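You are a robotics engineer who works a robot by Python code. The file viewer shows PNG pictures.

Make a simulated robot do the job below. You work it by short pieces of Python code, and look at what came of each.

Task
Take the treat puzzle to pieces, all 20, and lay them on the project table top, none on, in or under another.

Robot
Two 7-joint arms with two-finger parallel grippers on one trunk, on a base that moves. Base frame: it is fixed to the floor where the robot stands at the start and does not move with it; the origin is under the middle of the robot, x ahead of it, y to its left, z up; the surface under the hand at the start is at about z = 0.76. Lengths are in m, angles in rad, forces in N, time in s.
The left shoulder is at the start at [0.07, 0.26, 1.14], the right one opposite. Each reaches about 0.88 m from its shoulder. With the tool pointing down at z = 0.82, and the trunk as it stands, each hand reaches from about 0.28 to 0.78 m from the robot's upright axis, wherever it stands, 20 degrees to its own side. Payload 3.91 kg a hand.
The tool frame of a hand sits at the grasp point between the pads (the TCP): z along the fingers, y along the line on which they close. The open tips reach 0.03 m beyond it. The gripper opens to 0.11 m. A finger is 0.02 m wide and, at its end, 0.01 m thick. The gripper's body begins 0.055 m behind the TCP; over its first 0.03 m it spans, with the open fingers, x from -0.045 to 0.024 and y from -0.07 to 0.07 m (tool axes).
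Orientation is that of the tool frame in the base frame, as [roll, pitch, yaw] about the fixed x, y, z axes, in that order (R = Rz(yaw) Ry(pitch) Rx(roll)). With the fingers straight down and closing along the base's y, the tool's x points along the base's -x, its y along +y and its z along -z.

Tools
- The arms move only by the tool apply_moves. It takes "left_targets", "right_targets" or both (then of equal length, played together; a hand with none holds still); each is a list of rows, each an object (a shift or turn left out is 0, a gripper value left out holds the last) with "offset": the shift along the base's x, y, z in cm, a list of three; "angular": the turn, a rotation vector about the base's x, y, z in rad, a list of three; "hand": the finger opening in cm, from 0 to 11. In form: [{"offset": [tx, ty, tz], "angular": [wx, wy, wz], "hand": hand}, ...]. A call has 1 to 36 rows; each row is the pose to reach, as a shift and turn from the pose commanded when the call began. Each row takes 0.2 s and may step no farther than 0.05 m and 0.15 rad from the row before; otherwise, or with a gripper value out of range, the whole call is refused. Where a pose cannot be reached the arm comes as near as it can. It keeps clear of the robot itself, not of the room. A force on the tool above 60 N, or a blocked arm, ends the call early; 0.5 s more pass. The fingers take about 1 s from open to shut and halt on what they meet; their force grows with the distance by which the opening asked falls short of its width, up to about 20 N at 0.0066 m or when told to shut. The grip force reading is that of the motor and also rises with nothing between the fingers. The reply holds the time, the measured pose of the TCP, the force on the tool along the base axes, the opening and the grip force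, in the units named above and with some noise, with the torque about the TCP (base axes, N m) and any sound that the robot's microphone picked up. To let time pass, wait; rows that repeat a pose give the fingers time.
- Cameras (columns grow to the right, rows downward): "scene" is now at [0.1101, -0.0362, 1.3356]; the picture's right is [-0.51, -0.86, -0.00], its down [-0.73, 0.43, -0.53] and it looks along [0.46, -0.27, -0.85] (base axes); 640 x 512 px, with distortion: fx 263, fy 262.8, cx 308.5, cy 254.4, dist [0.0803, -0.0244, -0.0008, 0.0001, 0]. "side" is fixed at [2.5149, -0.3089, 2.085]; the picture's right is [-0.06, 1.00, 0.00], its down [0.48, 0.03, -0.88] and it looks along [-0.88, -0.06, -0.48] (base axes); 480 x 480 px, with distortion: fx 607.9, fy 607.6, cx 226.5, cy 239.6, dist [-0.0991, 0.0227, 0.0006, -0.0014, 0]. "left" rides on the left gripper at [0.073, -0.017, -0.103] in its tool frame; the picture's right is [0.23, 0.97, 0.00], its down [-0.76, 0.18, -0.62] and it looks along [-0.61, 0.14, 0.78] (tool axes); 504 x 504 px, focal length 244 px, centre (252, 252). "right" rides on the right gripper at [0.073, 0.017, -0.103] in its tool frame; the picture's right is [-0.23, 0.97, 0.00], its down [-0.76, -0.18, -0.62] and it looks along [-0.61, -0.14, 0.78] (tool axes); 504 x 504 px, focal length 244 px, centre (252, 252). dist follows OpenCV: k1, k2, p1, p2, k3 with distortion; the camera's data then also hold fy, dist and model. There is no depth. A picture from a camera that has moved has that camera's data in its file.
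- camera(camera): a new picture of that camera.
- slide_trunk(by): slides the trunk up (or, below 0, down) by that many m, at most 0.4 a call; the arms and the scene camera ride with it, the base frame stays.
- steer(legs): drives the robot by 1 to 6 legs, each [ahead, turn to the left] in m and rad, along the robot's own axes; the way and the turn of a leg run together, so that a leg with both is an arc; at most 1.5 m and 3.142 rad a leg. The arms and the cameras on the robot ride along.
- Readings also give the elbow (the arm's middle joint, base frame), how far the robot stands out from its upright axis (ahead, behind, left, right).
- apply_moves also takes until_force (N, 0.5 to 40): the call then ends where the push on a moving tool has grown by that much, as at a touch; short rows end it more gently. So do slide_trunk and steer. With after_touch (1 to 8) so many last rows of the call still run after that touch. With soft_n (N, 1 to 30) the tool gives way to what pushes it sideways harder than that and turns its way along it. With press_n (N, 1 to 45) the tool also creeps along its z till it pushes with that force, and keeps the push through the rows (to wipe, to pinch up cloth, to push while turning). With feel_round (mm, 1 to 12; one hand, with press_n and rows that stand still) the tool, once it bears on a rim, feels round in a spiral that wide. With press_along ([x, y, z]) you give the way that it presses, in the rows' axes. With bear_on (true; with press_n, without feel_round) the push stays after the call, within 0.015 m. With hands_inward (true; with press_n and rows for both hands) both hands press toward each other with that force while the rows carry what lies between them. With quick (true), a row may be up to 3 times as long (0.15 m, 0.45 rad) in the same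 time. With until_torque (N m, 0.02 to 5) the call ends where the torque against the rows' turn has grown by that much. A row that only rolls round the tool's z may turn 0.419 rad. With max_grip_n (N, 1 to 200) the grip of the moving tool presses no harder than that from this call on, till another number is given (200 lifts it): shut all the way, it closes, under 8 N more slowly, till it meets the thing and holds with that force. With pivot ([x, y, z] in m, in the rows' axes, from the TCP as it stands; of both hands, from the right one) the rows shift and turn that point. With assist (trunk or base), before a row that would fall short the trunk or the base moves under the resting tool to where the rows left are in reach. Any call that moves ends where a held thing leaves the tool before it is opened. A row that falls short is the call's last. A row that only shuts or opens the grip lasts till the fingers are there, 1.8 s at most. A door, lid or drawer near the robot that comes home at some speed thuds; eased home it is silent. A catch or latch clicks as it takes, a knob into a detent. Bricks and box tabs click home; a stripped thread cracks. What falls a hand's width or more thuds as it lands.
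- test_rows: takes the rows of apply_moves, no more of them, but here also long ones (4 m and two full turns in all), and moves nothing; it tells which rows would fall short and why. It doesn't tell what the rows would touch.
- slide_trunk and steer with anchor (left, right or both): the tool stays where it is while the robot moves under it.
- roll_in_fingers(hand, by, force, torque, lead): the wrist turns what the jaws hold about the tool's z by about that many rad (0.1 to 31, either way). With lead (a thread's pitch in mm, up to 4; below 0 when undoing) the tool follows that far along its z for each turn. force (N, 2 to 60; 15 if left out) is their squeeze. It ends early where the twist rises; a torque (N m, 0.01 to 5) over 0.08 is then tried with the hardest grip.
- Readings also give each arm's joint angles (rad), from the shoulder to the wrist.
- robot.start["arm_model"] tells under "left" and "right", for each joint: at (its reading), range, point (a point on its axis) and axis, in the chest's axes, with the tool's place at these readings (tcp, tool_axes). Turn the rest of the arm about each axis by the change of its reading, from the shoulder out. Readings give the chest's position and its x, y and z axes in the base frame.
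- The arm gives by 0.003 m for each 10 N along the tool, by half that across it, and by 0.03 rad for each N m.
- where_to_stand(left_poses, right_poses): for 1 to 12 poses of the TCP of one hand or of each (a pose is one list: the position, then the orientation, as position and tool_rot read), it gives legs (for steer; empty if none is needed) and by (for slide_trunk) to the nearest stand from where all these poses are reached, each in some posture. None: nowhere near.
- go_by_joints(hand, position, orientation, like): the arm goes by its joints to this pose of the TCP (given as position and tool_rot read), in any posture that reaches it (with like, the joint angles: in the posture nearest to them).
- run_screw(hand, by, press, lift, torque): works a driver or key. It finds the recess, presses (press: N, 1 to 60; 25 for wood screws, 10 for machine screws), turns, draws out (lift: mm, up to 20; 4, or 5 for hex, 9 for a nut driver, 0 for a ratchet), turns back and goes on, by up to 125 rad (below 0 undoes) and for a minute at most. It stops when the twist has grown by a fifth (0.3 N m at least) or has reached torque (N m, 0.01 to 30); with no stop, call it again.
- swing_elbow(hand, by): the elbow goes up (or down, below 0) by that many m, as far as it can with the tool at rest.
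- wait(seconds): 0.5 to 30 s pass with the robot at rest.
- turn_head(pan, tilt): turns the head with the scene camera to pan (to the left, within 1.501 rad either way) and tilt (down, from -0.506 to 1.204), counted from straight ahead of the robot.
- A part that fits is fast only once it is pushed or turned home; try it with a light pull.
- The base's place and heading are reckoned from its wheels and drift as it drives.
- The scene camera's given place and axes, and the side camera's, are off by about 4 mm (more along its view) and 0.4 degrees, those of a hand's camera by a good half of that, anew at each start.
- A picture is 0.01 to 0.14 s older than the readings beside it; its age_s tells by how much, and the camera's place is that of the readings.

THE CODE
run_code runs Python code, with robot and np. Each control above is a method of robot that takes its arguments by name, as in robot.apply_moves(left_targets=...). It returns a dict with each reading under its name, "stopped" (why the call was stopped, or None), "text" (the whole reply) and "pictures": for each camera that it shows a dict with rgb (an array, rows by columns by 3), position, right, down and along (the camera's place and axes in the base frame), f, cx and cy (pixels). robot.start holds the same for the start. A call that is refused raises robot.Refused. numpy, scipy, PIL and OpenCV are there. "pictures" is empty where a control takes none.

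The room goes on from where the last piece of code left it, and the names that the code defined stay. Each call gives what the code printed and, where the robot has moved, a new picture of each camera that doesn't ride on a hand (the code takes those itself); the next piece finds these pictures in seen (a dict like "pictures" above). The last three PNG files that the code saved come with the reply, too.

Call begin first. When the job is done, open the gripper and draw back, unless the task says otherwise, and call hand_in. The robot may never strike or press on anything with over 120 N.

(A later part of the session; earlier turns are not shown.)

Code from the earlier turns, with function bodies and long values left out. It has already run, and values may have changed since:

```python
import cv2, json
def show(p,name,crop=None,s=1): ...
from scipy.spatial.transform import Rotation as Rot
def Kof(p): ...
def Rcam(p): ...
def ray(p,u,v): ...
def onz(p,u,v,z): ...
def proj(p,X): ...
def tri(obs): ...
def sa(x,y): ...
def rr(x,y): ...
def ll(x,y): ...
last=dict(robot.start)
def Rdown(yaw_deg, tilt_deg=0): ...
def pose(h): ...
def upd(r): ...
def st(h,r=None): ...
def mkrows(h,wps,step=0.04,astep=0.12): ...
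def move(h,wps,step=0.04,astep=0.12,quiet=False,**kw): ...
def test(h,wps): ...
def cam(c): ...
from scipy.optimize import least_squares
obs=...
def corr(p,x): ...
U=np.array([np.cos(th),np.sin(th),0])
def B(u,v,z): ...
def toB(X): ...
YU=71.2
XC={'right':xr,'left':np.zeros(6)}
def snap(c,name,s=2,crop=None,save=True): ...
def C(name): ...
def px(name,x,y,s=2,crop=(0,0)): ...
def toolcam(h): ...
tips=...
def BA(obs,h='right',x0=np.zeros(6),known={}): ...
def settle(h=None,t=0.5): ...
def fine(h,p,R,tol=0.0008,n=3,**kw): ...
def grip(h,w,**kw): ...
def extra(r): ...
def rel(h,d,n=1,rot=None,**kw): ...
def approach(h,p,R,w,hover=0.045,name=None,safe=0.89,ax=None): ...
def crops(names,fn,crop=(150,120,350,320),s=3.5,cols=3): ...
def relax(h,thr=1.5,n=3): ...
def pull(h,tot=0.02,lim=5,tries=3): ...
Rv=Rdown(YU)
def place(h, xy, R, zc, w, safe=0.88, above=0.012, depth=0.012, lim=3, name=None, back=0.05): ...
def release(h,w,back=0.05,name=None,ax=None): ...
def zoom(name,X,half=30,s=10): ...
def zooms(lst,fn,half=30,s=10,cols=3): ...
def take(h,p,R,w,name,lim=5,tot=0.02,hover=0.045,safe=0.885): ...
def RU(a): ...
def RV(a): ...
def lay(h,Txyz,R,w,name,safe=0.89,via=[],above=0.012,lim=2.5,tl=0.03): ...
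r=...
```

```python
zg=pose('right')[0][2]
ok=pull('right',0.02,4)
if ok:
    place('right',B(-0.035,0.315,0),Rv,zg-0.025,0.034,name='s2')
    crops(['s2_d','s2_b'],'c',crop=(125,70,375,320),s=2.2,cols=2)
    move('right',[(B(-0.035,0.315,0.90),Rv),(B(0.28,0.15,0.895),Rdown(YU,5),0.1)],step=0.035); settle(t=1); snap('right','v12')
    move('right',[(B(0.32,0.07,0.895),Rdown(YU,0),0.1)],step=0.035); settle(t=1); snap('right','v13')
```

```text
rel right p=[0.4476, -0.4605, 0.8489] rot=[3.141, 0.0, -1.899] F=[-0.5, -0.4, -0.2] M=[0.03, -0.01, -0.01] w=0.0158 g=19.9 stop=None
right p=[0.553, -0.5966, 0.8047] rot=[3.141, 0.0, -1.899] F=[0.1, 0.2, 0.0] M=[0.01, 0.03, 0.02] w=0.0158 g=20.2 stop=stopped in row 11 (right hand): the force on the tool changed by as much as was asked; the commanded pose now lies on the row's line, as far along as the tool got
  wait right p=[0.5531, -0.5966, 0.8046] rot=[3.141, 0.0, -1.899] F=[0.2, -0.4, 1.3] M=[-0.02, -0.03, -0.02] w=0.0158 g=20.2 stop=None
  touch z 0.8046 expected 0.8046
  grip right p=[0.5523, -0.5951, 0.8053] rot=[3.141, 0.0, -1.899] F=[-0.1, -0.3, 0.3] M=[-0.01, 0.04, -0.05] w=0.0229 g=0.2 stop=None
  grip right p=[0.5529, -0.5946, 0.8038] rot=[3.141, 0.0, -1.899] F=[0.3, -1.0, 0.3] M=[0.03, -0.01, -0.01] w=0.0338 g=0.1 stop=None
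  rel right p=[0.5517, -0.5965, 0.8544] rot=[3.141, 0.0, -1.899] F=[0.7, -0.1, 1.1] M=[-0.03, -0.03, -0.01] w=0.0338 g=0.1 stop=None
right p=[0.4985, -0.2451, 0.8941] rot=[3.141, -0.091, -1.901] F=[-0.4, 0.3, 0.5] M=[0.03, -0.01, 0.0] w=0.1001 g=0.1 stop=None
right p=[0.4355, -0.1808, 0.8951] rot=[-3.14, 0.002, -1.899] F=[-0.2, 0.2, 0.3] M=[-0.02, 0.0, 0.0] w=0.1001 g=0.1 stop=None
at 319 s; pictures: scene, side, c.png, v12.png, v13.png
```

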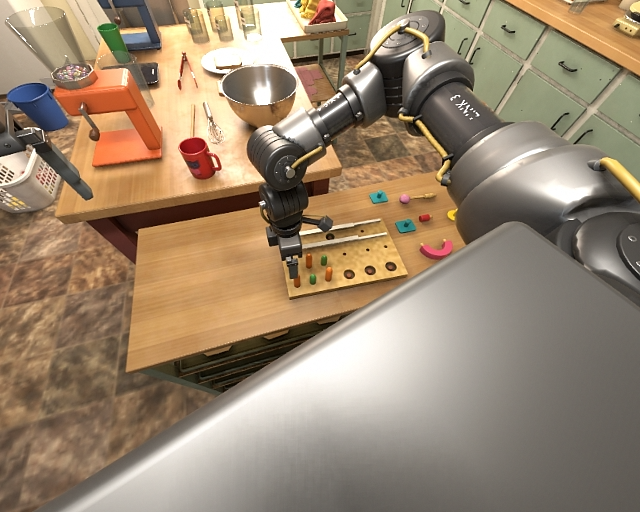

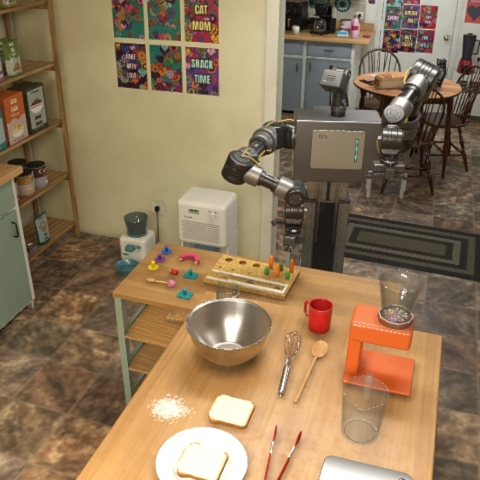

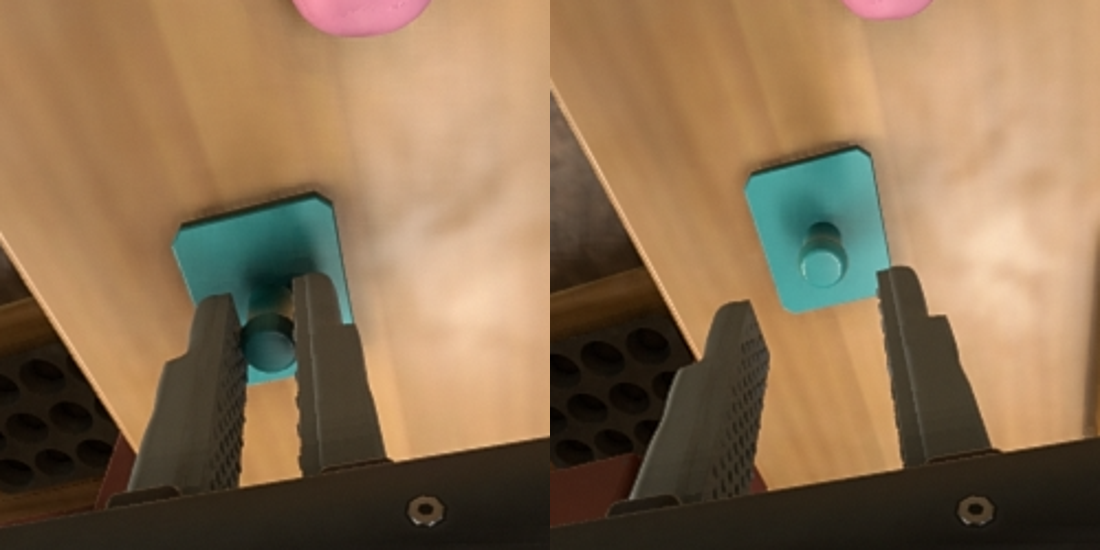

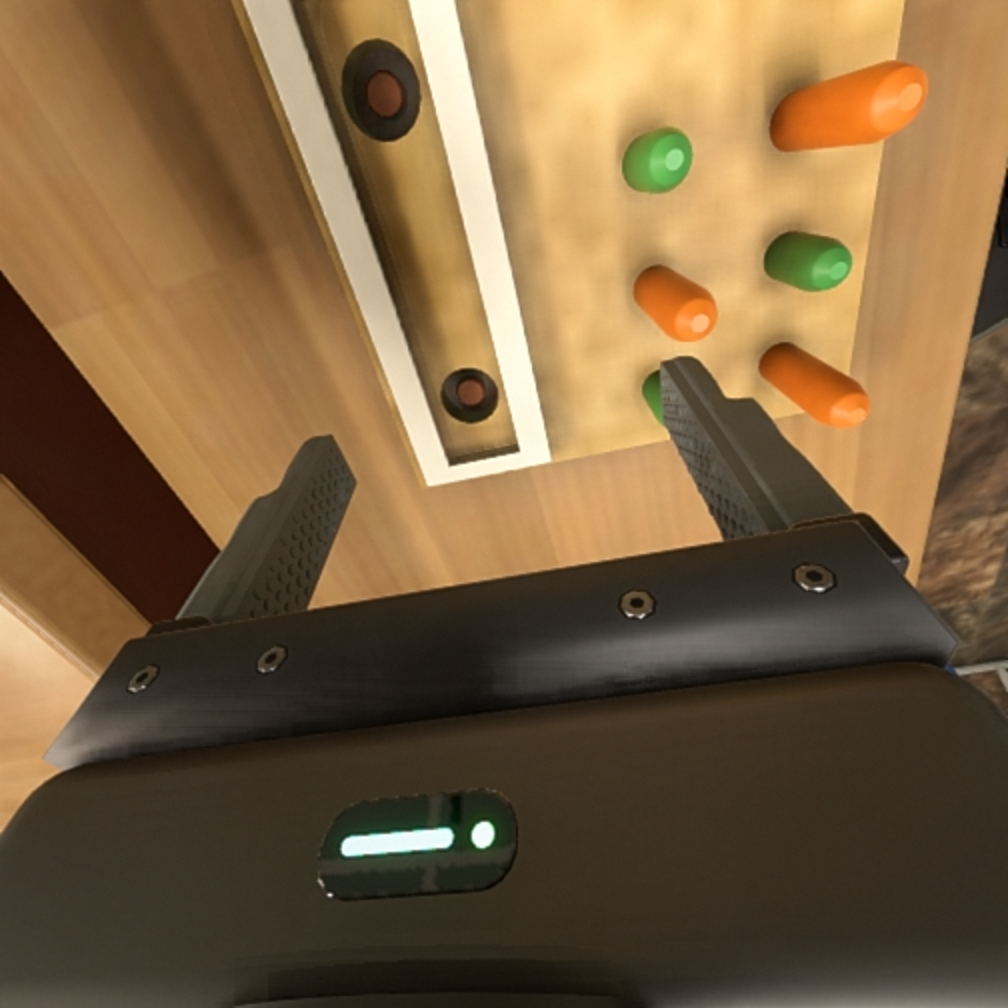

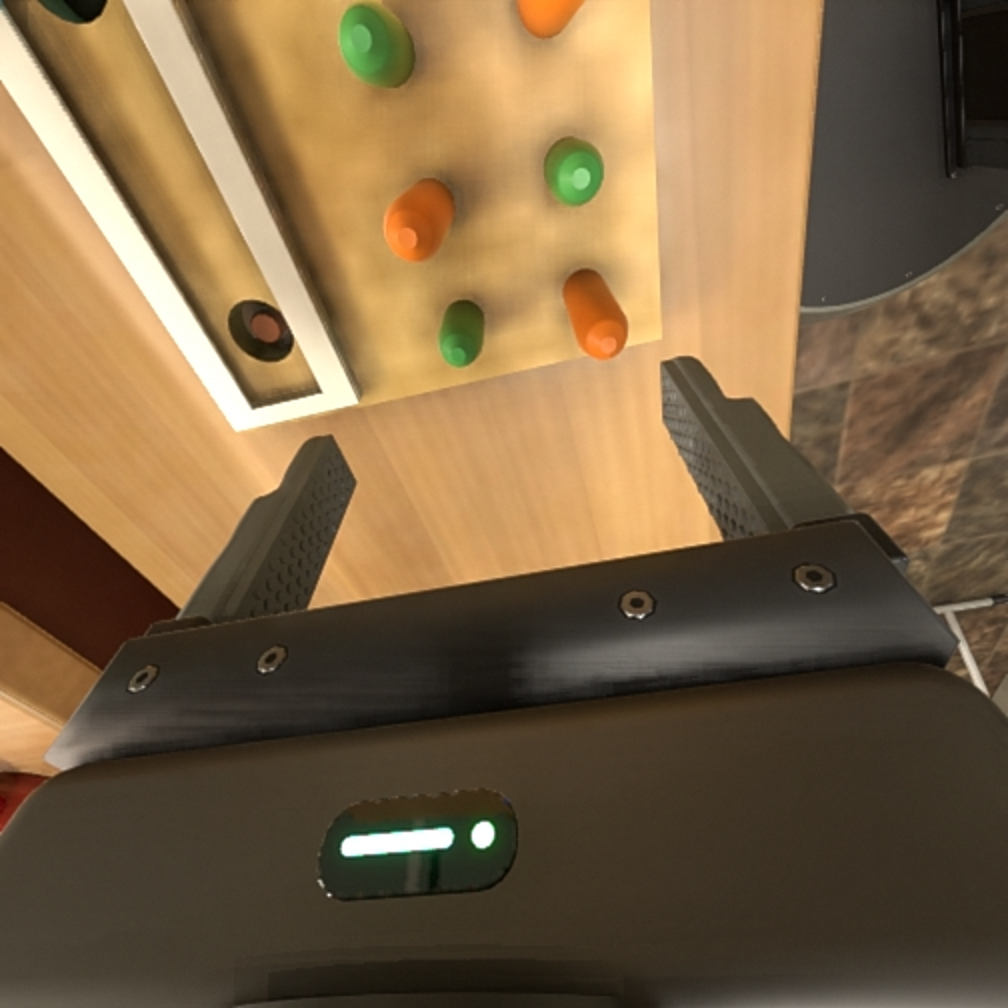

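```python
obs['v12']=dict(g1=(674,159),o1=(910,95),g2=(840,268),o2=(700,322),o3=(858,415),w_nl=(551,462),w_fl=(427,486))
obs['v13']=dict(g1=(361,39),g2=(581,178),o2=(407,237),o3=(608,346),g3=(458,351),w_nl=(358,404),w_fl=(235,431),c_nl=(660,339))
xr2,pts=BA(obs)
for n in('g1','g2','g3','o1','o2','o3'): print(n,toB(pts[n]))
from scipy import ndimage as ndi
def blob(name,X,kind,half=35,s=6):
    z,c=zoom(name,X,half,s); a=np.array(z).astype(float); ctr=a[half*s,half*s]
    lum=a.sum(2); bg=np.median(np.r_[lum[:4].ravel(),lum[:,:4].ravel(),lum[:,-4:].ravel()])
    red=(a[...,0]-a[...,1]*1.35)
    if kind=='well':
        g=a[...,1]; gb=np.median(np.r_[g[:4].ravel(),g[:,:4].ravel(),g[:,-4:].ravel()]); m=(g<(gb+45)/2)|(red>8)
        m=ndi.binary_fill_holes(m)
    else:
        m=red>0.5*np.percentile(red[half*s-40:half*s+40,half*s-40:half*s+40],80)
    lab,n=ndi.label(m); 
    sz=[(np.hypot(*(np.array(ndi.center_of_mass(lab==i))-half*s)),i) for i in range(1,n+1) if (lab==i).sum()>500]
    m=lab==min(sz)[1]
    cn=cv2.findContours(m.astype(np.uint8),cv2.RETR_EXTERNAL,cv2.CHAIN_APPROX_NONE)[0][0][:,0,:]
    return (cn+.5)/s-.5+np.array(c[:2])
def circ(name,uv,z):
    q=C(name); P=np.array([toB(onz(q,u,v,z))[:2] for u,v in uv[::4]])
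    A=np.c_[2*P,np.ones(len(P))]; s=np.linalg.lstsq(A,(P**2).sum(1),rcond=None)[0]
    r=np.sqrt(s[2]+s[0]**2+s[1]**2); return s[:2],2*r,np.std(np.linalg.norm(P-s[:2],axis=1))
for name,w in [('v10',(0.0365,0.0325)),('t1',(0.0365,0.0325)),('t2',(0.0365,0.0325)),('v11',(0.099,0.0325)),('a_g',(0.099,0.0325)),('v11',(0.161,0.0325)),('a_g',(0.161,0.0325))]:
    X=B(*w,0.784)
    try: print(name,'well',circ(name,blob(name,X,'well'),0.785),'treat',circ(name,blob(name,X,'treat'),0.781))
    except Exception as e: print(name,e)
```

```text
rms 0.7411142231355494 max 2.7712041633983517 x [ 0.0032  0.0006 -0.0025 -0.0024 -0.0024  0.0039  0.0097  0.0273]
[ 0.6 -0.1  0.5  0.7 -0.8  0.5 -0.2 -0.3  1.4 -0.3  1.5  1.  -1.   0.8]
g1 [0.2235 0.083  0.8217]
g2 [0.2669 0.0314 0.824 ]
g3 [0.3108 0.0832 0.8231]
o1 [0.2226 0.0307 0.8438]
o2 [0.2671 0.0831 0.8453]
o3 [0.3109 0.0315 0.8461]
v10 well (array([0.0369, 0.035 ]), np.float64(0.031347339243529636), np.float64(0.00010201033187970916)) treat (array([0.0368, 0.0347]), np.float64(0.013008039154633073), np.float64(0.00010015581250166041))
t1 well (array([0.0374, 0.0328]), np.float64(0.03139482694213423), np.float64(9.752355358318162e-05)) treat (array([0.0372, 0.0325]), np.float64(0.013466841751559485), np.float64(0.0002755422394786136))
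t2 well (array([0.0388, 0.0332]), np.float64(0.0311185133214391), np.float64(0.0001323015807359986)) treat (array([0.0374, 0.033 ]), np.float64(0.015080820987960802), np.float64(0.0004534992710421552))
v11 well (array([0.0967, 0.0408]), np.float64(0.039182326981179336), np.float64(0.004476895839060547)) treat (array([0.098 , 0.0334]), np.float64(0.013169844770749851), np.float64(7.807155264757273e-05))
a_g well (array([0.0995, 0.032 ]), np.float64(0.03141407895534645), np.float64(0.00011352039115979062)) treat (array([0.0984, 0.0332]), np.float64(0.013647359727285547), np.float64(0.0002514396858493595))
v11 well (array([0.1605, 0.0334]), np.float64(0.03105334705085303), np.float64(0.00011553570047597572)) treat (array([0.1592, 0.0332]), np.float64(0.013682456424627747), np.float64(0.00023293368879060143))
a_g well (array([0.1617, 0.0321]), np.float64(0.03115903469824212), np.float64(0.0001084360058116413)) treat (array([0.1592, 0.0332]), np.float64(0.016574571355390227), np.float64(0.0011067377627517487))
at 319 s; pictures: none, as the robot has not moved
```

```python
AM=robot.start['arm_model']
def FK(h,q,chest=None):
    m=AM[h]; R=np.eye(3); t=np.zeros(3); pts_=[]
    for i in range(7):
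        a=np.array(m['axis'][i]); a=a/np.linalg.norm(a); p=np.array(m['point'][i])
        pts_.append(R@p+t)
        Ri=Rot.from_rotvec(a*(q[i]-m['at'][i])).as_matrix()
        t=R@(p-Ri@p)+t; R=R@Ri
    c=np.array(last['chest position']) if chest is None else chest
    Rc=np.array(last['chest axes']).T
    return Rc@(R@np.array(m['tcp'])+t)+c,Rc@R@np.array(m['tool_axes']).T,np.array(pts_)@Rc.T+c
print(FK('right',last['right_joint angles'])[0],last['right_position'])
def IK(h,p,R,q0,chest=None,wm=0.002):
    rg=np.array(AM[h]['range']); mid=rg.mean(1); hw=(rg[:,1]-rg[:,0])/2
    def f(q):
        pp,RR,_=FK(h,q,chest); return np.r_[pp-p,0.2*Rot.from_matrix(RR@R.T).as_rotvec(),wm*((q-mid)/hw)**3]
    s=least_squares(f,np.clip(q0,rg[:,0]+1e-3,rg[:,1]-1e-3),bounds=(rg[:,0],rg[:,1]),max_nfev=80)
    return s.x,np.linalg.norm(s.fun[:6]),np.min(np.minimum(s.x-rg[:,0],rg[:,1]-s.x))
move('right',[(B(0.1,0.1,0.97),Rv,0.04),(B(-0.18,0.1,1.0),Rv)],step=0.04)
print(last['right_joint angles'])
YL=YU+180
RgL=Rdown(YL,-45); RpL=Rdown(YL,45)
rng=np.random.default_rng(0)
q0=np.array([0.2,1.5,0.77,1.8,0.8,0.1,-0.5])
for nm,(p,R) in dict(hover=(B(0.48,0.1,1.05),Rdown(YL)),o3=(B(0.332,0.031,0.84),RgL),g1=(B(0.245,0.083,0.825),RgL),pl1=(B(0.6,0.0,0.79),RpL),pl2=(B(0.6,0.28,0.79),RpL)).items():
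    print(nm,*IK('left',p,R,q0)); print('   cur branch',*IK('left',p,R,np.r_[last['left_joint angles'][:6],1.0]))
```

```text
[ 0.4354 -0.1815  0.8951] [0.4358, -0.1812, 0.8949]
right p=[0.3388, -0.5538, 0.9885] rot=[-3.141, 0.0, -1.897] F=[0.4, 1.0, -1.0] M=[-0.03, 0.01, 0.02] w=0.0394 g=0.1 stop=None
   NOTE: ['right hand out of reach, approached as far as the arm can: row 11 (row 11: joint 3, 5 at its end (1 is at the shoulder); short by 0.013 m and 0.0 rad)']
[2.381, 1.492, -2.473, 2.016, -1.461, 0.014, 0.824]
hover [ 1.0804 -0.4014 -0.3733  2.5133  0.1697  2.0071 -1.298 ] 0.48444640381681364 4.440892098500626e-16
   cur branch [ 1.9667 -0.1658 -2.0367  1.4318 -1.0909  0.458   1.2888] 2.6047083103535e-05 0.23567111537479324
o3 [ 1.01   -0.4014 -2.5656  0.0349  1.4661  1.6124 -3.002 ] 0.15402335525627642 6.938893903907228e-18
   cur branch [ 1.031   0.0323 -1.5632  1.3881 -0.8169 -0.0222  0.8098] 7.469590632165064e-06 0.43371318568586315
g1 [ 1.0015 -0.4014 -2.5656  0.0349  1.4661  1.4554 -3.002 ] 0.1943161005886357 5.551115123125783e-17
   cur branch [ 1.051  -0.3    -1.6216  0.8655 -0.7801  0.1469  0.7083] 3.598314994354455e-05 0.10139298207882375
pl1 [ 0.0888 -0.4014 -0.5082  1.3849  1.4661 -0.4766 -3.002 ] 0.07129590972331677 5.551115123125783e-17
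   cur branch [ 1.3335 -0.4014 -2.4878  1.2234 -1.4661 -0.0784  1.4326] 0.008539296366984507 5.551115123125783e-17
pl2 [ 1.0086 -0.4014 -1.054   0.1868 -0.0013 -1.248  -1.1067] 0.07445245131843899 2.8799069517082554e-05
   cur branch [ 1.0087 -0.4014 -1.0541  0.1867 -0.0016 -1.248  -1.1064] 0.07445243480941824 2.1717341794791345e-05
at 321 s; pictures: scene, side
```

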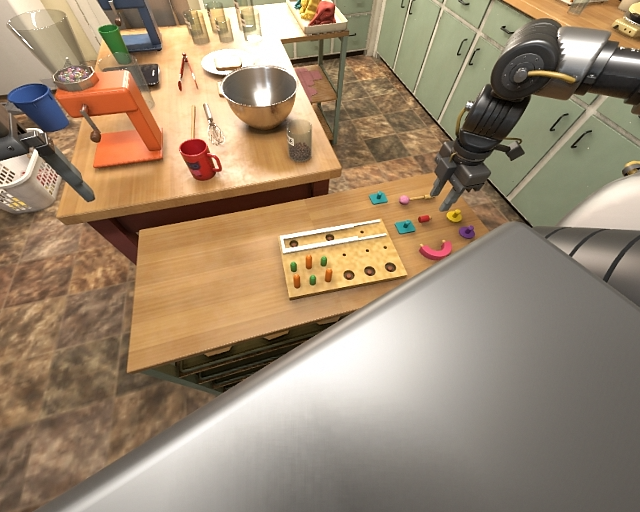

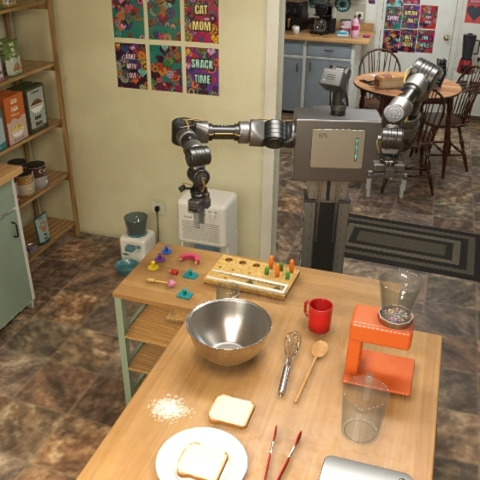

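```python
def IKm(h,p,R,n=14,chest=None,seed=0):
    rg=np.array(AM[h]['range']); rng=np.random.default_rng(seed); out=[]
    for i in range(n):
        q,e,m=IK(h,p,R,rg[:,0]+(rg[:,1]-rg[:,0])*rng.uniform(0.15,0.85,7),chest)
        if e<0.001 and not any(np.abs(q-o[0]).max()<0.15 for o in out): out.append((q,m))
    return sorted(out,key=lambda o:-o[1])
RpL=Rdown(YU+90,45)
for nm,(p,R) in dict(hover=(B(0.48,0.1,1.02),Rdown(YL-45)),o3=(B(0.332,0.031,0.84),RgL),g1=(B(0.245,0.083,0.825),RgL),pl1=(B(0.55,0.04,0.79),RpL),pl2=(B(0.67,0.2,0.79),RpL),pl3=(B(0.55,0.2,0.79),RpL)).items():
    for q,m in IKm('left',p,R)[:3]: print(nm,q.round(2),round(m,2),FK('left',q)[2][3].round(2))
```

```text
hover [ 1.9  -0.17 -2.04  1.42 -1.1   0.39  0.49] 0.23 [0.42 0.17 1.37]
o3 [ 1.03  0.03 -1.56  1.39 -0.82 -0.02  0.81] 0.43 [0.4  0.24 1.07]
g1 [ 1.05 -0.3  -1.62  0.87 -0.78  0.15  0.71] 0.1 [0.38 0.12 1.09]
pl1 [ 0.62  0.42 -1.53  1.82  0.27 -1.15 -2.12] 0.69 [0.28 0.39 0.97]
pl1 [ 0.75  0.42 -1.69  1.82  0.19 -1.17 -1.89] 0.69 [0.31 0.39 1.  ]
pl1 [-0.09 -0.17 -0.44  1.81  0.37 -0.97  2.77] 0.23 [0.06 0.18 0.89]
pl2 [ 0.9   0.37 -1.41  1.26 -0.29 -0.66 -1.73] 0.77 [0.36 0.37 1.04]
pl2 [ 0.38 -0.28  0.1   1.27 -0.   -0.9   2.71] 0.12 [0.23 0.16 0.94]
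pl3 [ 0.89  0.17 -1.47  1.25 -0.25 -0.84 -1.68] 0.57 [0.37 0.29 1.03]
pl3 [ 0.32 -0.33 -0.27  1.25  0.26 -0.83  2.82] 0.08 [0.21 0.13 0.93]
at 321 s; pictures: none, as the robot has not moved
```

```python
wps=[(B(0.55,0.08,1.12),Rdown(100)),(B(0.48,0.1,1.02),Rdown(200))]
print(test('left',wps))
move('left',wps[:1]); move('left',wps[1:]); print(last['left_joint angles'])
move('left',[(B(0.27,0.09,0.93),Rdown(YU+90,0),0.11)]); settle(t=1); snap('left','l1')
move('left',[(B(0.30,0.09,0.92),Rdown(YL,0))]); settle(t=1); snap('left','l2')
move('left',[(B(0.37,0.06,0.89),Rdown(YL,-35))]); settle(t=1); snap('left','l3')
print(last['left_joint angles'])
```

```text
left hand would fall short: row 11, 12 (row 11: joint 3, 7 at its end (1 is at the shoulder); short by 0.01 m and 2.793 rad; another posture of the arm reaches the last pose; with assist the robot looks for a place from which the rows are in reach)
left p=[0.5187, 0.0336, 1.1186] rot=[-3.141, -0.002, -1.392] F=[-0.5, -0.3, 0.3] M=[0.01, -0.01, 0.01] w=0.11 g=0.0 stop=None
left p=[0.5144, -0.0417, 1.0194] rot=[3.141, 0.007, 0.343] F=[0.3, -0.8, 0.5] M=[-0.02, -0.01, -0.02] w=0.11 g=0.0 stop=None
[1.843, -0.145, -1.925, 1.386, -1.227, 0.342, 0.316]
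left p=[0.4745, -0.1433, 0.9729] rot=[3.139, -0.003, -0.014] F=[0.7, 0.2, -0.3] M=[0.03, 0.01, 0.0] w=0.11 g=0.1 stop=None
   NOTE: ['left hand out of reach, approached as far as the arm can: row 4 (row 4: joint 2, 5 at its end (1 is at the shoulder); short by 0.03 m and 0.087 rad)']
left p=[0.4731, -0.1459, 0.9694] rot=[-3.141, -0.003, 0.039] F=[1.0, 0.4, 0.3] M=[-0.01, -0.04, -0.03] w=0.11 g=0.0 stop=None
   NOTE: ['left hand out of reach, approached as far as the arm can: row 1 (row 1: joint 2, 5 at its end (1 is at the shoulder); short by 0.005 m and 0.052 rad)']
left p=[0.4417, -0.1312, 0.8917] rot=[3.135, 0.607, 1.248] F=[0.1, 0.0, -0.4] M=[0.03, 0.01, -0.03] w=0.11 g=0.1 stop=None
[1.215, 0.028, -1.529, 1.442, -1.021, -0.038, 0.97]
at 337 s; pictures: scene, side, l1.png, l2.png, l3.png
```

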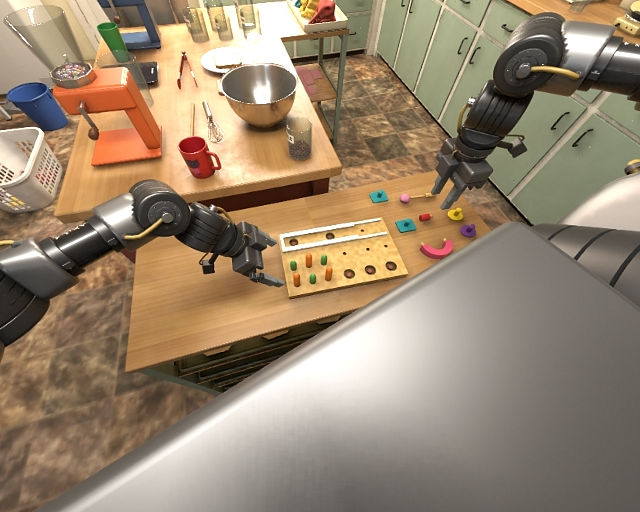

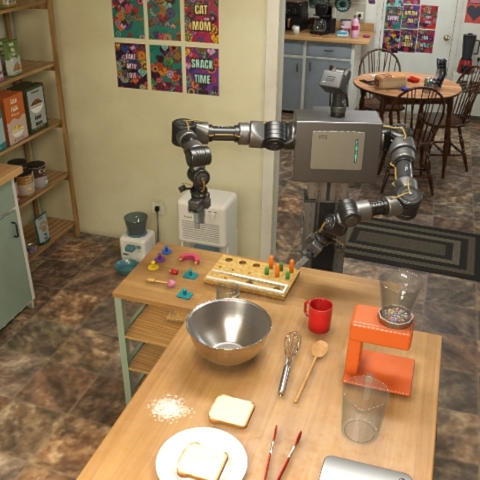

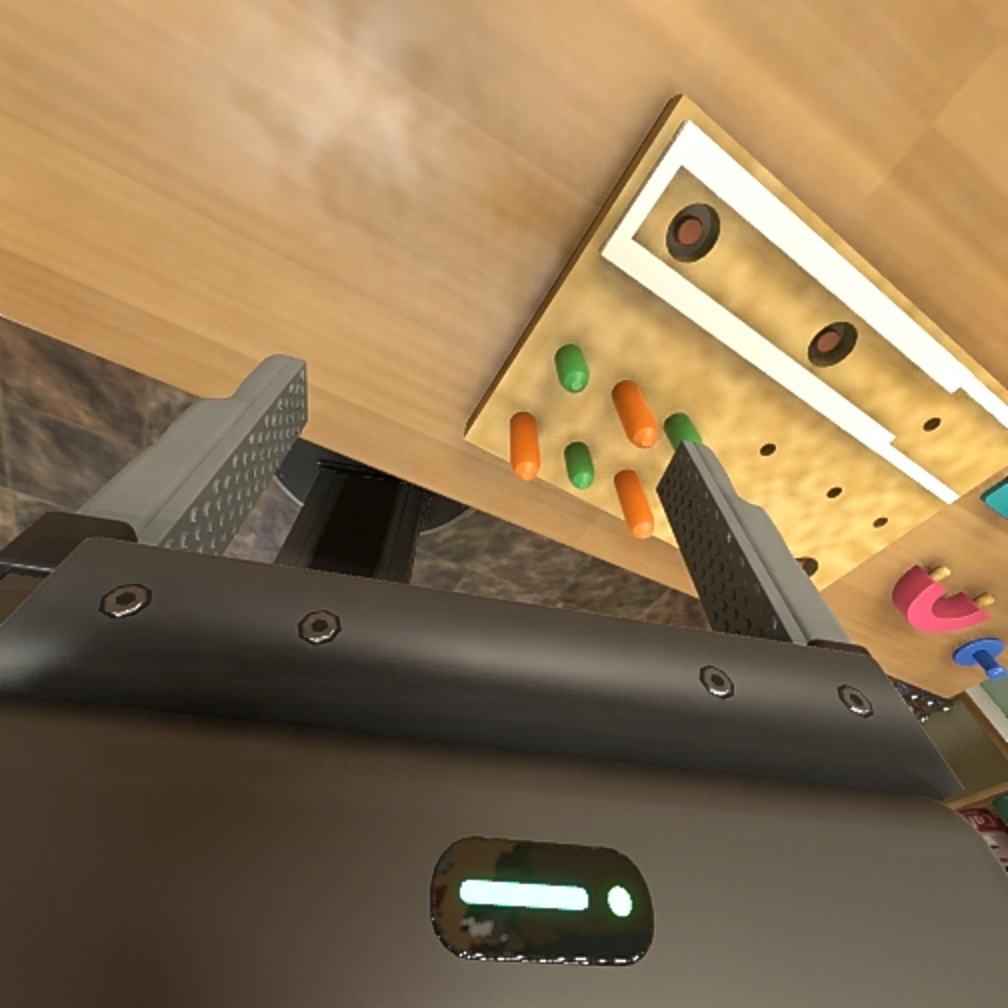

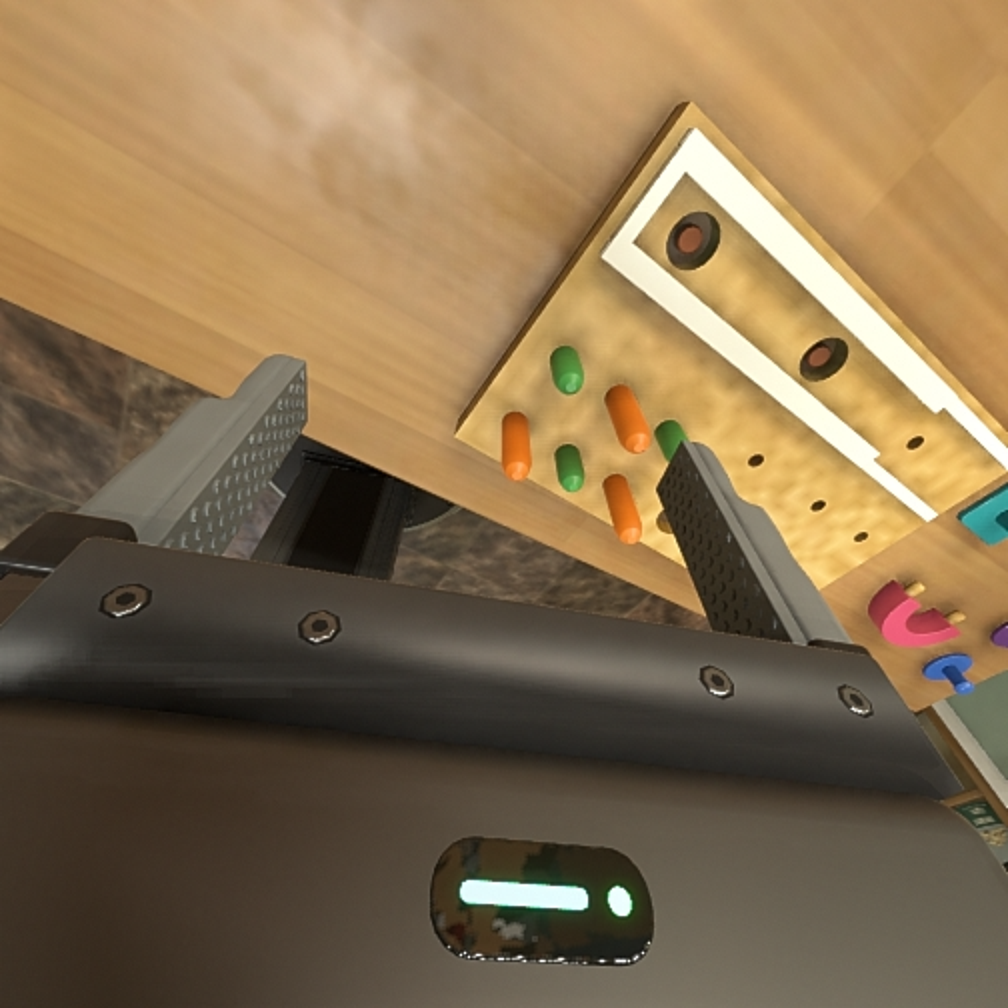

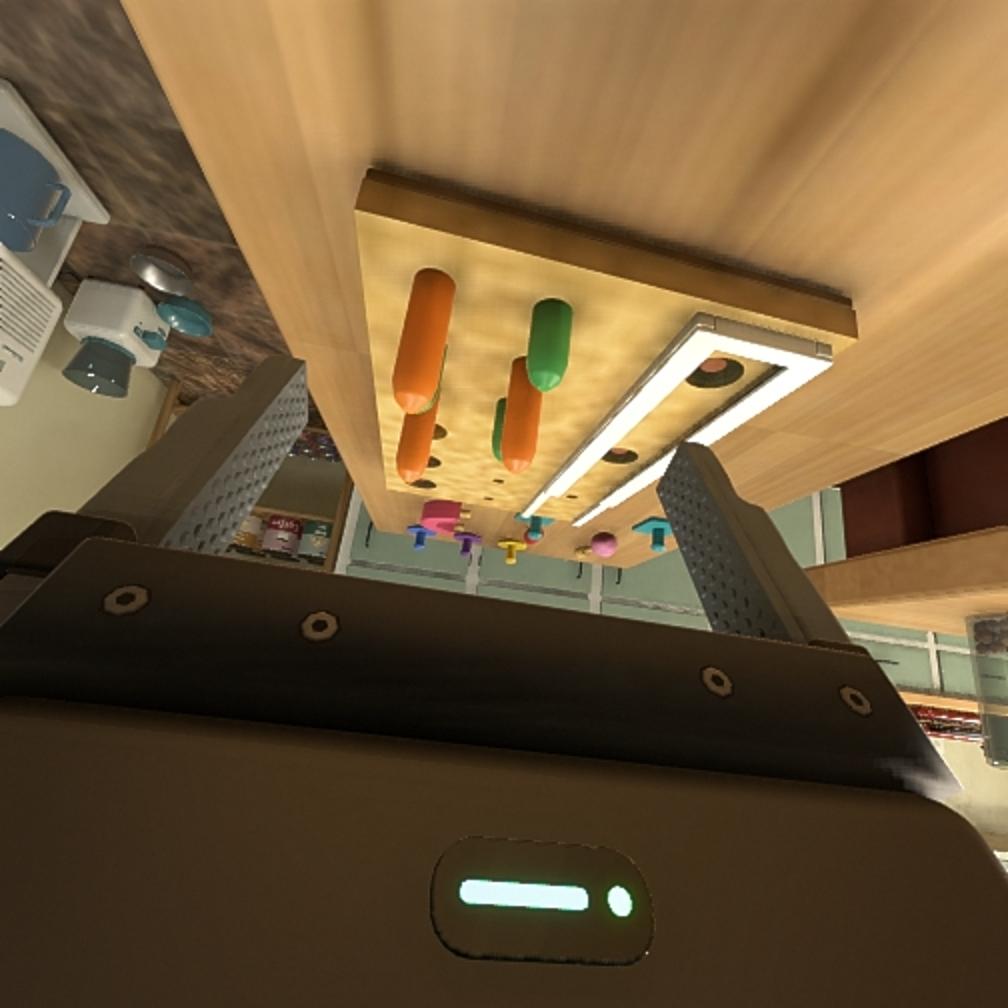

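```python
tips['left']=[((1,-0.055),(305/2-.25,361/2-.25)),((-1,-0.055),(308/2-.25,420/2-.25)),((1,0.055),(683/2-.25,441/2-.25)),((-1,0.055),(656/2-.25,487/2-.25))]
obsL={'l1':dict(c_nl=(465,438),c_fl=(682,95),w_nl=(602,254),w_fl=(688,121),g3=(574,386),o3=(527,474),o2=(648,441),g2=(581,484),o1=(645,533)),
'l2':dict(c_nl=(455,435),c_fl=(689,102),w_nl=(602,257),w_fl=(695,128),g3=(569,388),o3=(516,474),o2=(638,447),g2=(571,487),o1=(631,539)),
'l3':dict(c_nl=(356,208),c_fl=(857,337),w_nl=(697,329),w_fl=(832,361),g3=(545,388),o3=(411,410),o2=(515,470),o1=(409,482))}
xl,_=BA(obsL,'left',known=pts); XC['left']=xl
for n in ('g3','o3','o2','o1'): print(n,toB(tri([px(v,*o[n]) for v,o in obsL.items()])[0]))
PEG=dict(o3=(0.311,0.031,0.845),g3=(0.311,0.083,0.823),g2=(0.267,0.031,0.823),o2=(0.267,0.083,0.845),o1=(0.223,0.031,0.845),g1=(0.223,0.083,0.823))
def pegpose(n,dv=0):
    u,v,zt=PEG[n]; T=B(u,v+dv,0.811 if n[0]=='o' else 0.799); return T-RgL[:,2]*0.03
pg=pegpose('o3')
print(test('left',[(pg+U*0.04+[0,0,0.04],RgL),(pg,RgL),(pg+[0,0,0.07],RgL)]))
move('left',[(pg+U*0.04+[0,0,0.04],RgL,0.034)],step=0.03); settle(t=1); snap('left','o3_h',save=False)
r=move('left',[(pg,RgL)],step=0.005,until_force=3); settle('left'); snap('left','o3_o',save=False)
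crops(['o3_h','o3_o'],'c',s=3)
```

```text
rms 1.3908516398463566 max 4.365199396124183 x [0.0002 0.0028 0.0032 0.0116 0.0102 0.0115 0.0089 0.0247]
[ 0.1  1.6  0.4  1.5 -0.8 -0.3 -1.2 -0.4 -2.1 -0.6 -0.1 -1.1  1.1 -0.5]
g3 [0.312  0.0818 0.8246]
o3 [0.3116 0.0309 0.8454]
o2 [0.2662 0.0817 0.844 ]
o1 [0.2241 0.0309 0.8452]
every row is in reach
left p=[0.417, -0.1202, 0.8735] rot=[3.141, 0.79, 1.241] F=[-0.3, 0.3, -0.1] M=[-0.02, 0.0, -0.01] w=0.0339 g=0.0 stop=None
left p=[0.4006, -0.1582, 0.8318] rot=[-3.14, 0.789, 1.243] F=[0.8, 0.6, 0.5] M=[0.0, -0.02, -0.01] w=0.0339 g=0.1 stop=None
  wait left p=[0.4002, -0.158, 0.8315] rot=[-3.14, 0.789, 1.243] F=[0.5, -0.8, 0.2] M=[0.04, 0.02, 0.0] w=0.0339 g=0.1 stop=None
at 342 s; pictures: scene, side, c.png
```

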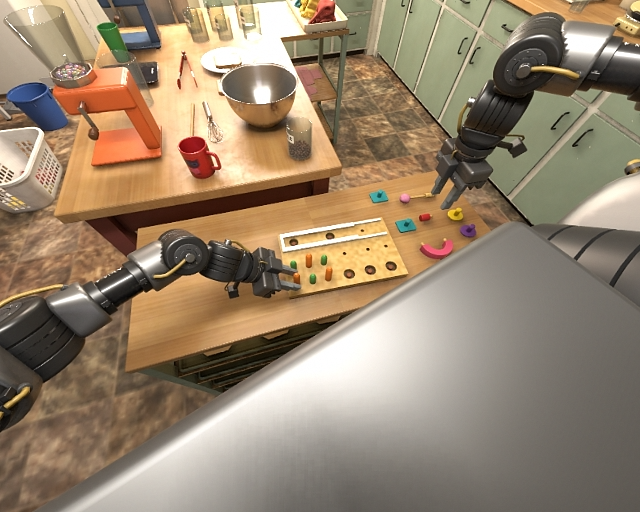

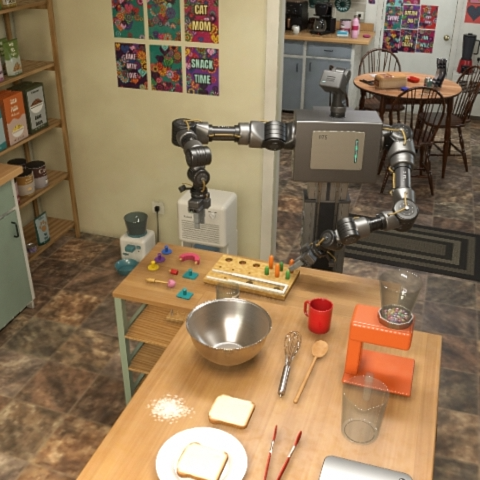

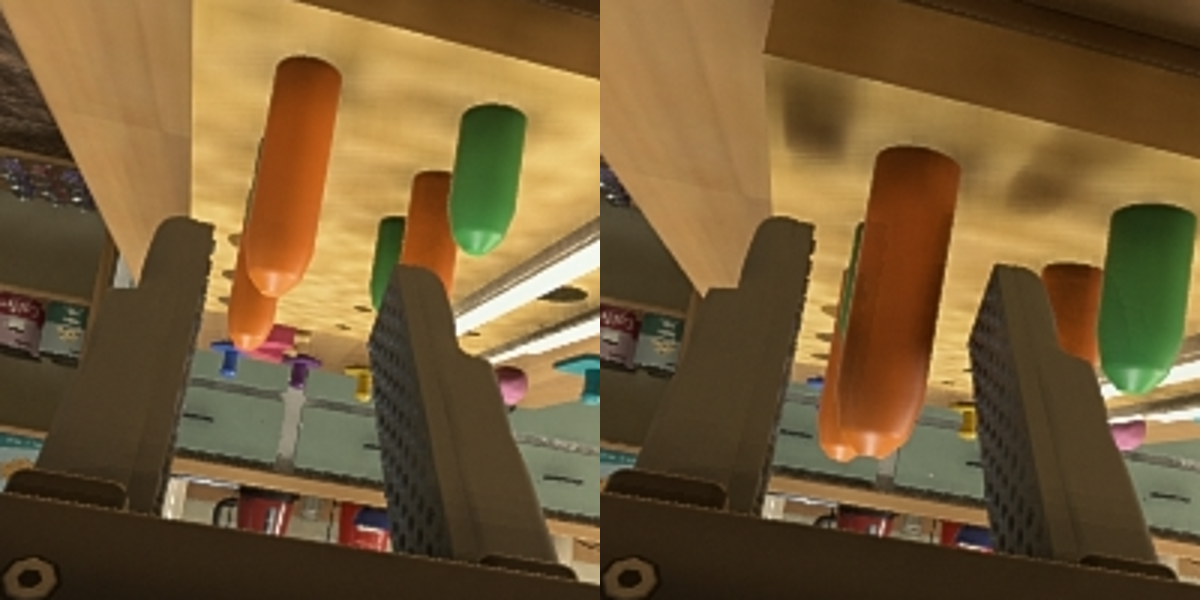

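```python
def steppull(h,tot=0.026,lim=12,n1=8):
    done=0
    for i in range(n1):
        r=upd(robot.apply_moves(**{h+'_targets':[dict(offset=[0,0,0.15])]})); extra(r); done+=0.0015
        r2=settle(t=0.5); extra(r2); F=last[h+'_force']; print('   ',round(done*1000,1),F,last[h+'_grip_width'])
        if F[2]<-lim: return False
        if 'heard' in r['text'] or (i>=2 and F[2]>-1.5): break
    r=rel(h,[0,0,tot-done],n=8,until_force=6)
    return not r['stopped']
grip('left',0.0); relax('left'); snap('left','o3_g',save=False)
ok=steppull('left'); settle('left'); snap('left','o3_p',save=False); print(ok)
crops(['o3_g','o3_p'],'c',crop=(110,40,430,330),s=2.2)
```

```text
grip left p=[0.4005, -0.1581, 0.8315] rot=[-3.141, 0.785, 1.243] F=[-0.6, 0.0, 1.4] M=[0.01, -0.02, 0.02] w=0.0166 g=20.1 stop=None
  relax left p=[0.4005, -0.158, 0.8315] rot=[-3.141, 0.785, 1.243] F=[-1.2, -0.2, 1.5] M=[-0.06, -0.02, 0.04] w=0.0166 g=19.6 stop=None
    1.5 [1.8, -1.5, -6.7] 0.0166
    3.0 [0.1, 0.3, -6.6] 0.0166
    4.5 [0.8, 0.6, -6.5] 0.0166
    6.0 [0.0, -0.8, -6.8] 0.0166
    7.5 [-0.7, 0.8, -6.9] 0.0166
    9.0 [-0.1, 0.0, -6.6] 0.0166
    10.5 [1.7, -2.8, -6.9] 0.0166
    12.0 [0.1, -2.0, -7.5] 0.0166
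  rel left p=[0.4016, -0.1583, 0.8578] rot=[-3.14, 0.782, 1.245] F=[0.7, -2.6, -6.1] M=[0.04, -0.1, 0.05] w=0.0166 g=19.8 stop=None
  wait left p=[0.4015, -0.1583, 0.8579] rot=[-3.139, 0.782, 1.244] F=[0.6, -3.2, -7.5] M=[0.03, -0.08, 0.01] w=0.0166 g=20.1 stop=None
True
at 354 s; pictures: scene, side, c.png
```

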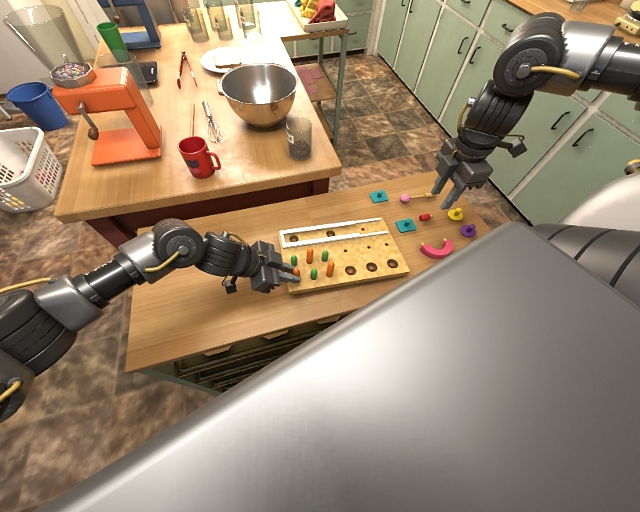

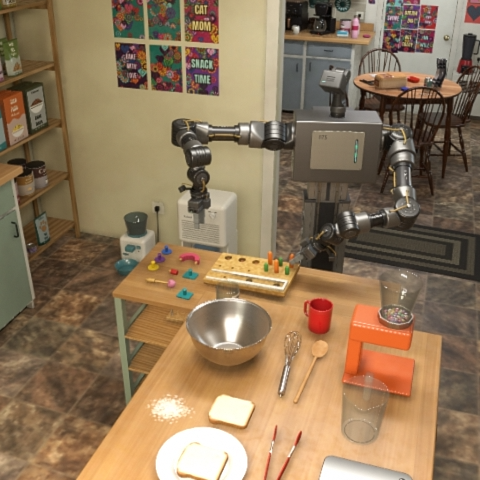

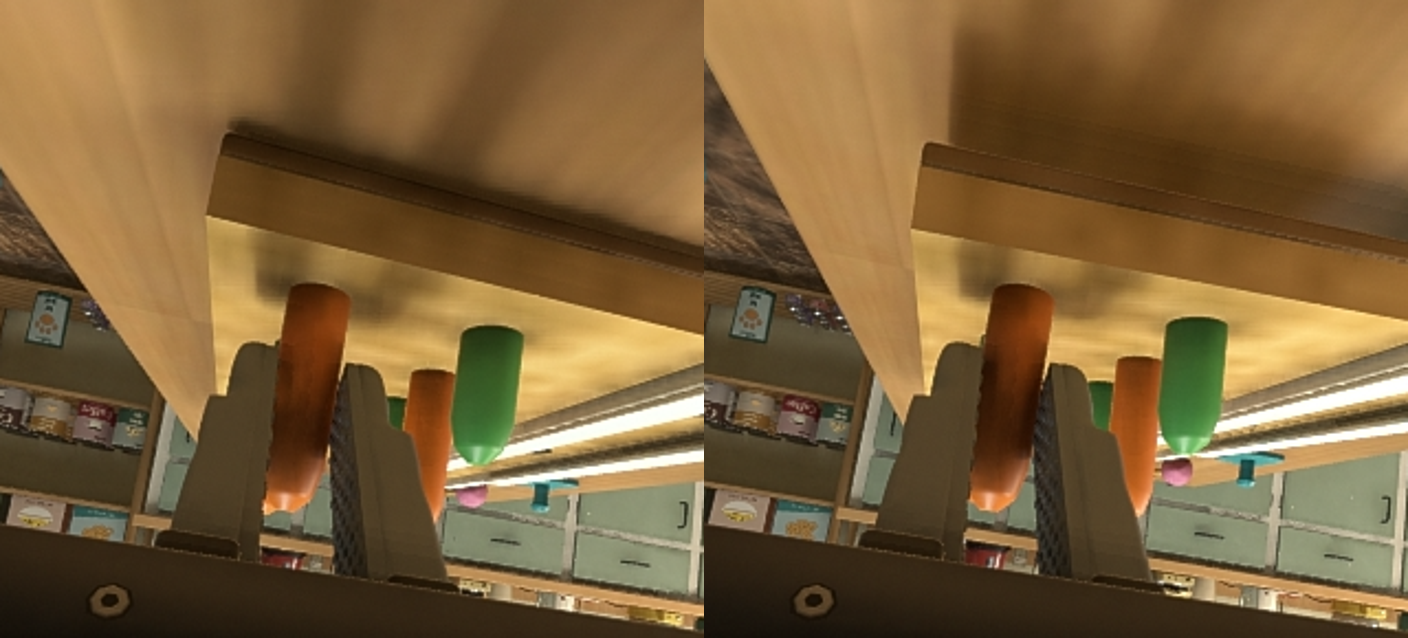

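```python
r=rel('left',[0,0,-0.022],n=12); settle('left')
for i in range(5):
    r=rel('left',[0,0,-0.001]); settle('left')
    if last['left_force'][2]>-1.5: break
relax('left')
snap('left','o3_g2',save=False)
crops(['o3_g','o3_g2'],'c',crop=(110,40,430,330),s=2.2)
Rh=Rdown(YU,-25)
Th=B(0.185,0.085,0.785)
print(test('right',[(Th-Rh[:,2]*0.03+[0,0,0.12],Rh),(Th-Rh[:,2]*0.03,Rh)]))
```

```text
rel left p=[0.402, -0.1582, 0.8347] rot=[-3.136, 0.778, 1.245] F=[-1.6, 1.4, -7.4] M=[0.25, -0.06, -0.04] w=0.0166 g=20.4 stop=None
  wait left p=[0.4018, -0.1583, 0.8349] rot=[-3.136, 0.778, 1.245] F=[0.5, 1.5, -6.3] M=[0.27, -0.06, 0.01] w=0.0166 g=19.5 stop=None
  rel left p=[0.4007, -0.159, 0.8347] rot=[-3.139, 0.78, 1.243] F=[0.1, 1.1, -7.4] M=[0.18, -0.01, -0.01] w=0.0166 g=20.0 stop=None
  wait left p=[0.4006, -0.159, 0.8346] rot=[-3.139, 0.78, 1.243] F=[0.1, 0.5, -5.6] M=[0.18, -0.04, -0.01] w=0.0166 g=20.1 stop=None
  rel left p=[0.4018, -0.1575, 0.8335] rot=[-3.138, 0.778, 1.246] F=[0.1, 1.6, -6.4] M=[0.24, -0.02, -0.04] w=0.0166 g=20.0 stop=None
  wait left p=[0.4017, -0.1575, 0.8337] rot=[-3.138, 0.778, 1.246] F=[-0.5, 1.9, -6.8] M=[0.25, -0.01, -0.03] w=0.0166 g=20.0 stop=None
  rel left p=[0.4019, -0.1576, 0.8333] rot=[-3.137, 0.78, 1.244] F=[-0.5, 2.2, -5.1] M=[0.18, -0.05, 0.01] w=0.0166 g=19.9 stop=None
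  wait left p=[0.4019, -0.1576, 0.8333] rot=[-3.137, 0.78, 1.244] F=[-0.1, 2.2, -5.0] M=[0.21, -0.03, -0.06] w=0.0166 g=19.5 stop=None
  rel left p=[0.402, -0.1576, 0.8333] rot=[-3.137, 0.782, 1.244] F=[-0.7, 2.5, -1.2] M=[0.15, 0.06, -0.02] w=0.0166 g=19.7 stop=None
  wait left p=[0.4019, -0.1575, 0.8332] rot=[-3.137, 0.784, 1.241] F=[-0.9, 0.4, -0.4] M=[0.1, 0.01, -0.01] w=0.0166 g=20.0 stop=None
  relax left p=[0.4019, -0.1575, 0.8332] rot=[-3.137, 0.784, 1.241] F=[-0.9, 0.4, 0.7] M=[0.05, 0.04, -0.01] w=0.0166 g=20.2 stop=None
every row is in reach
at 362 s; pictures: scene, side, c.png
```

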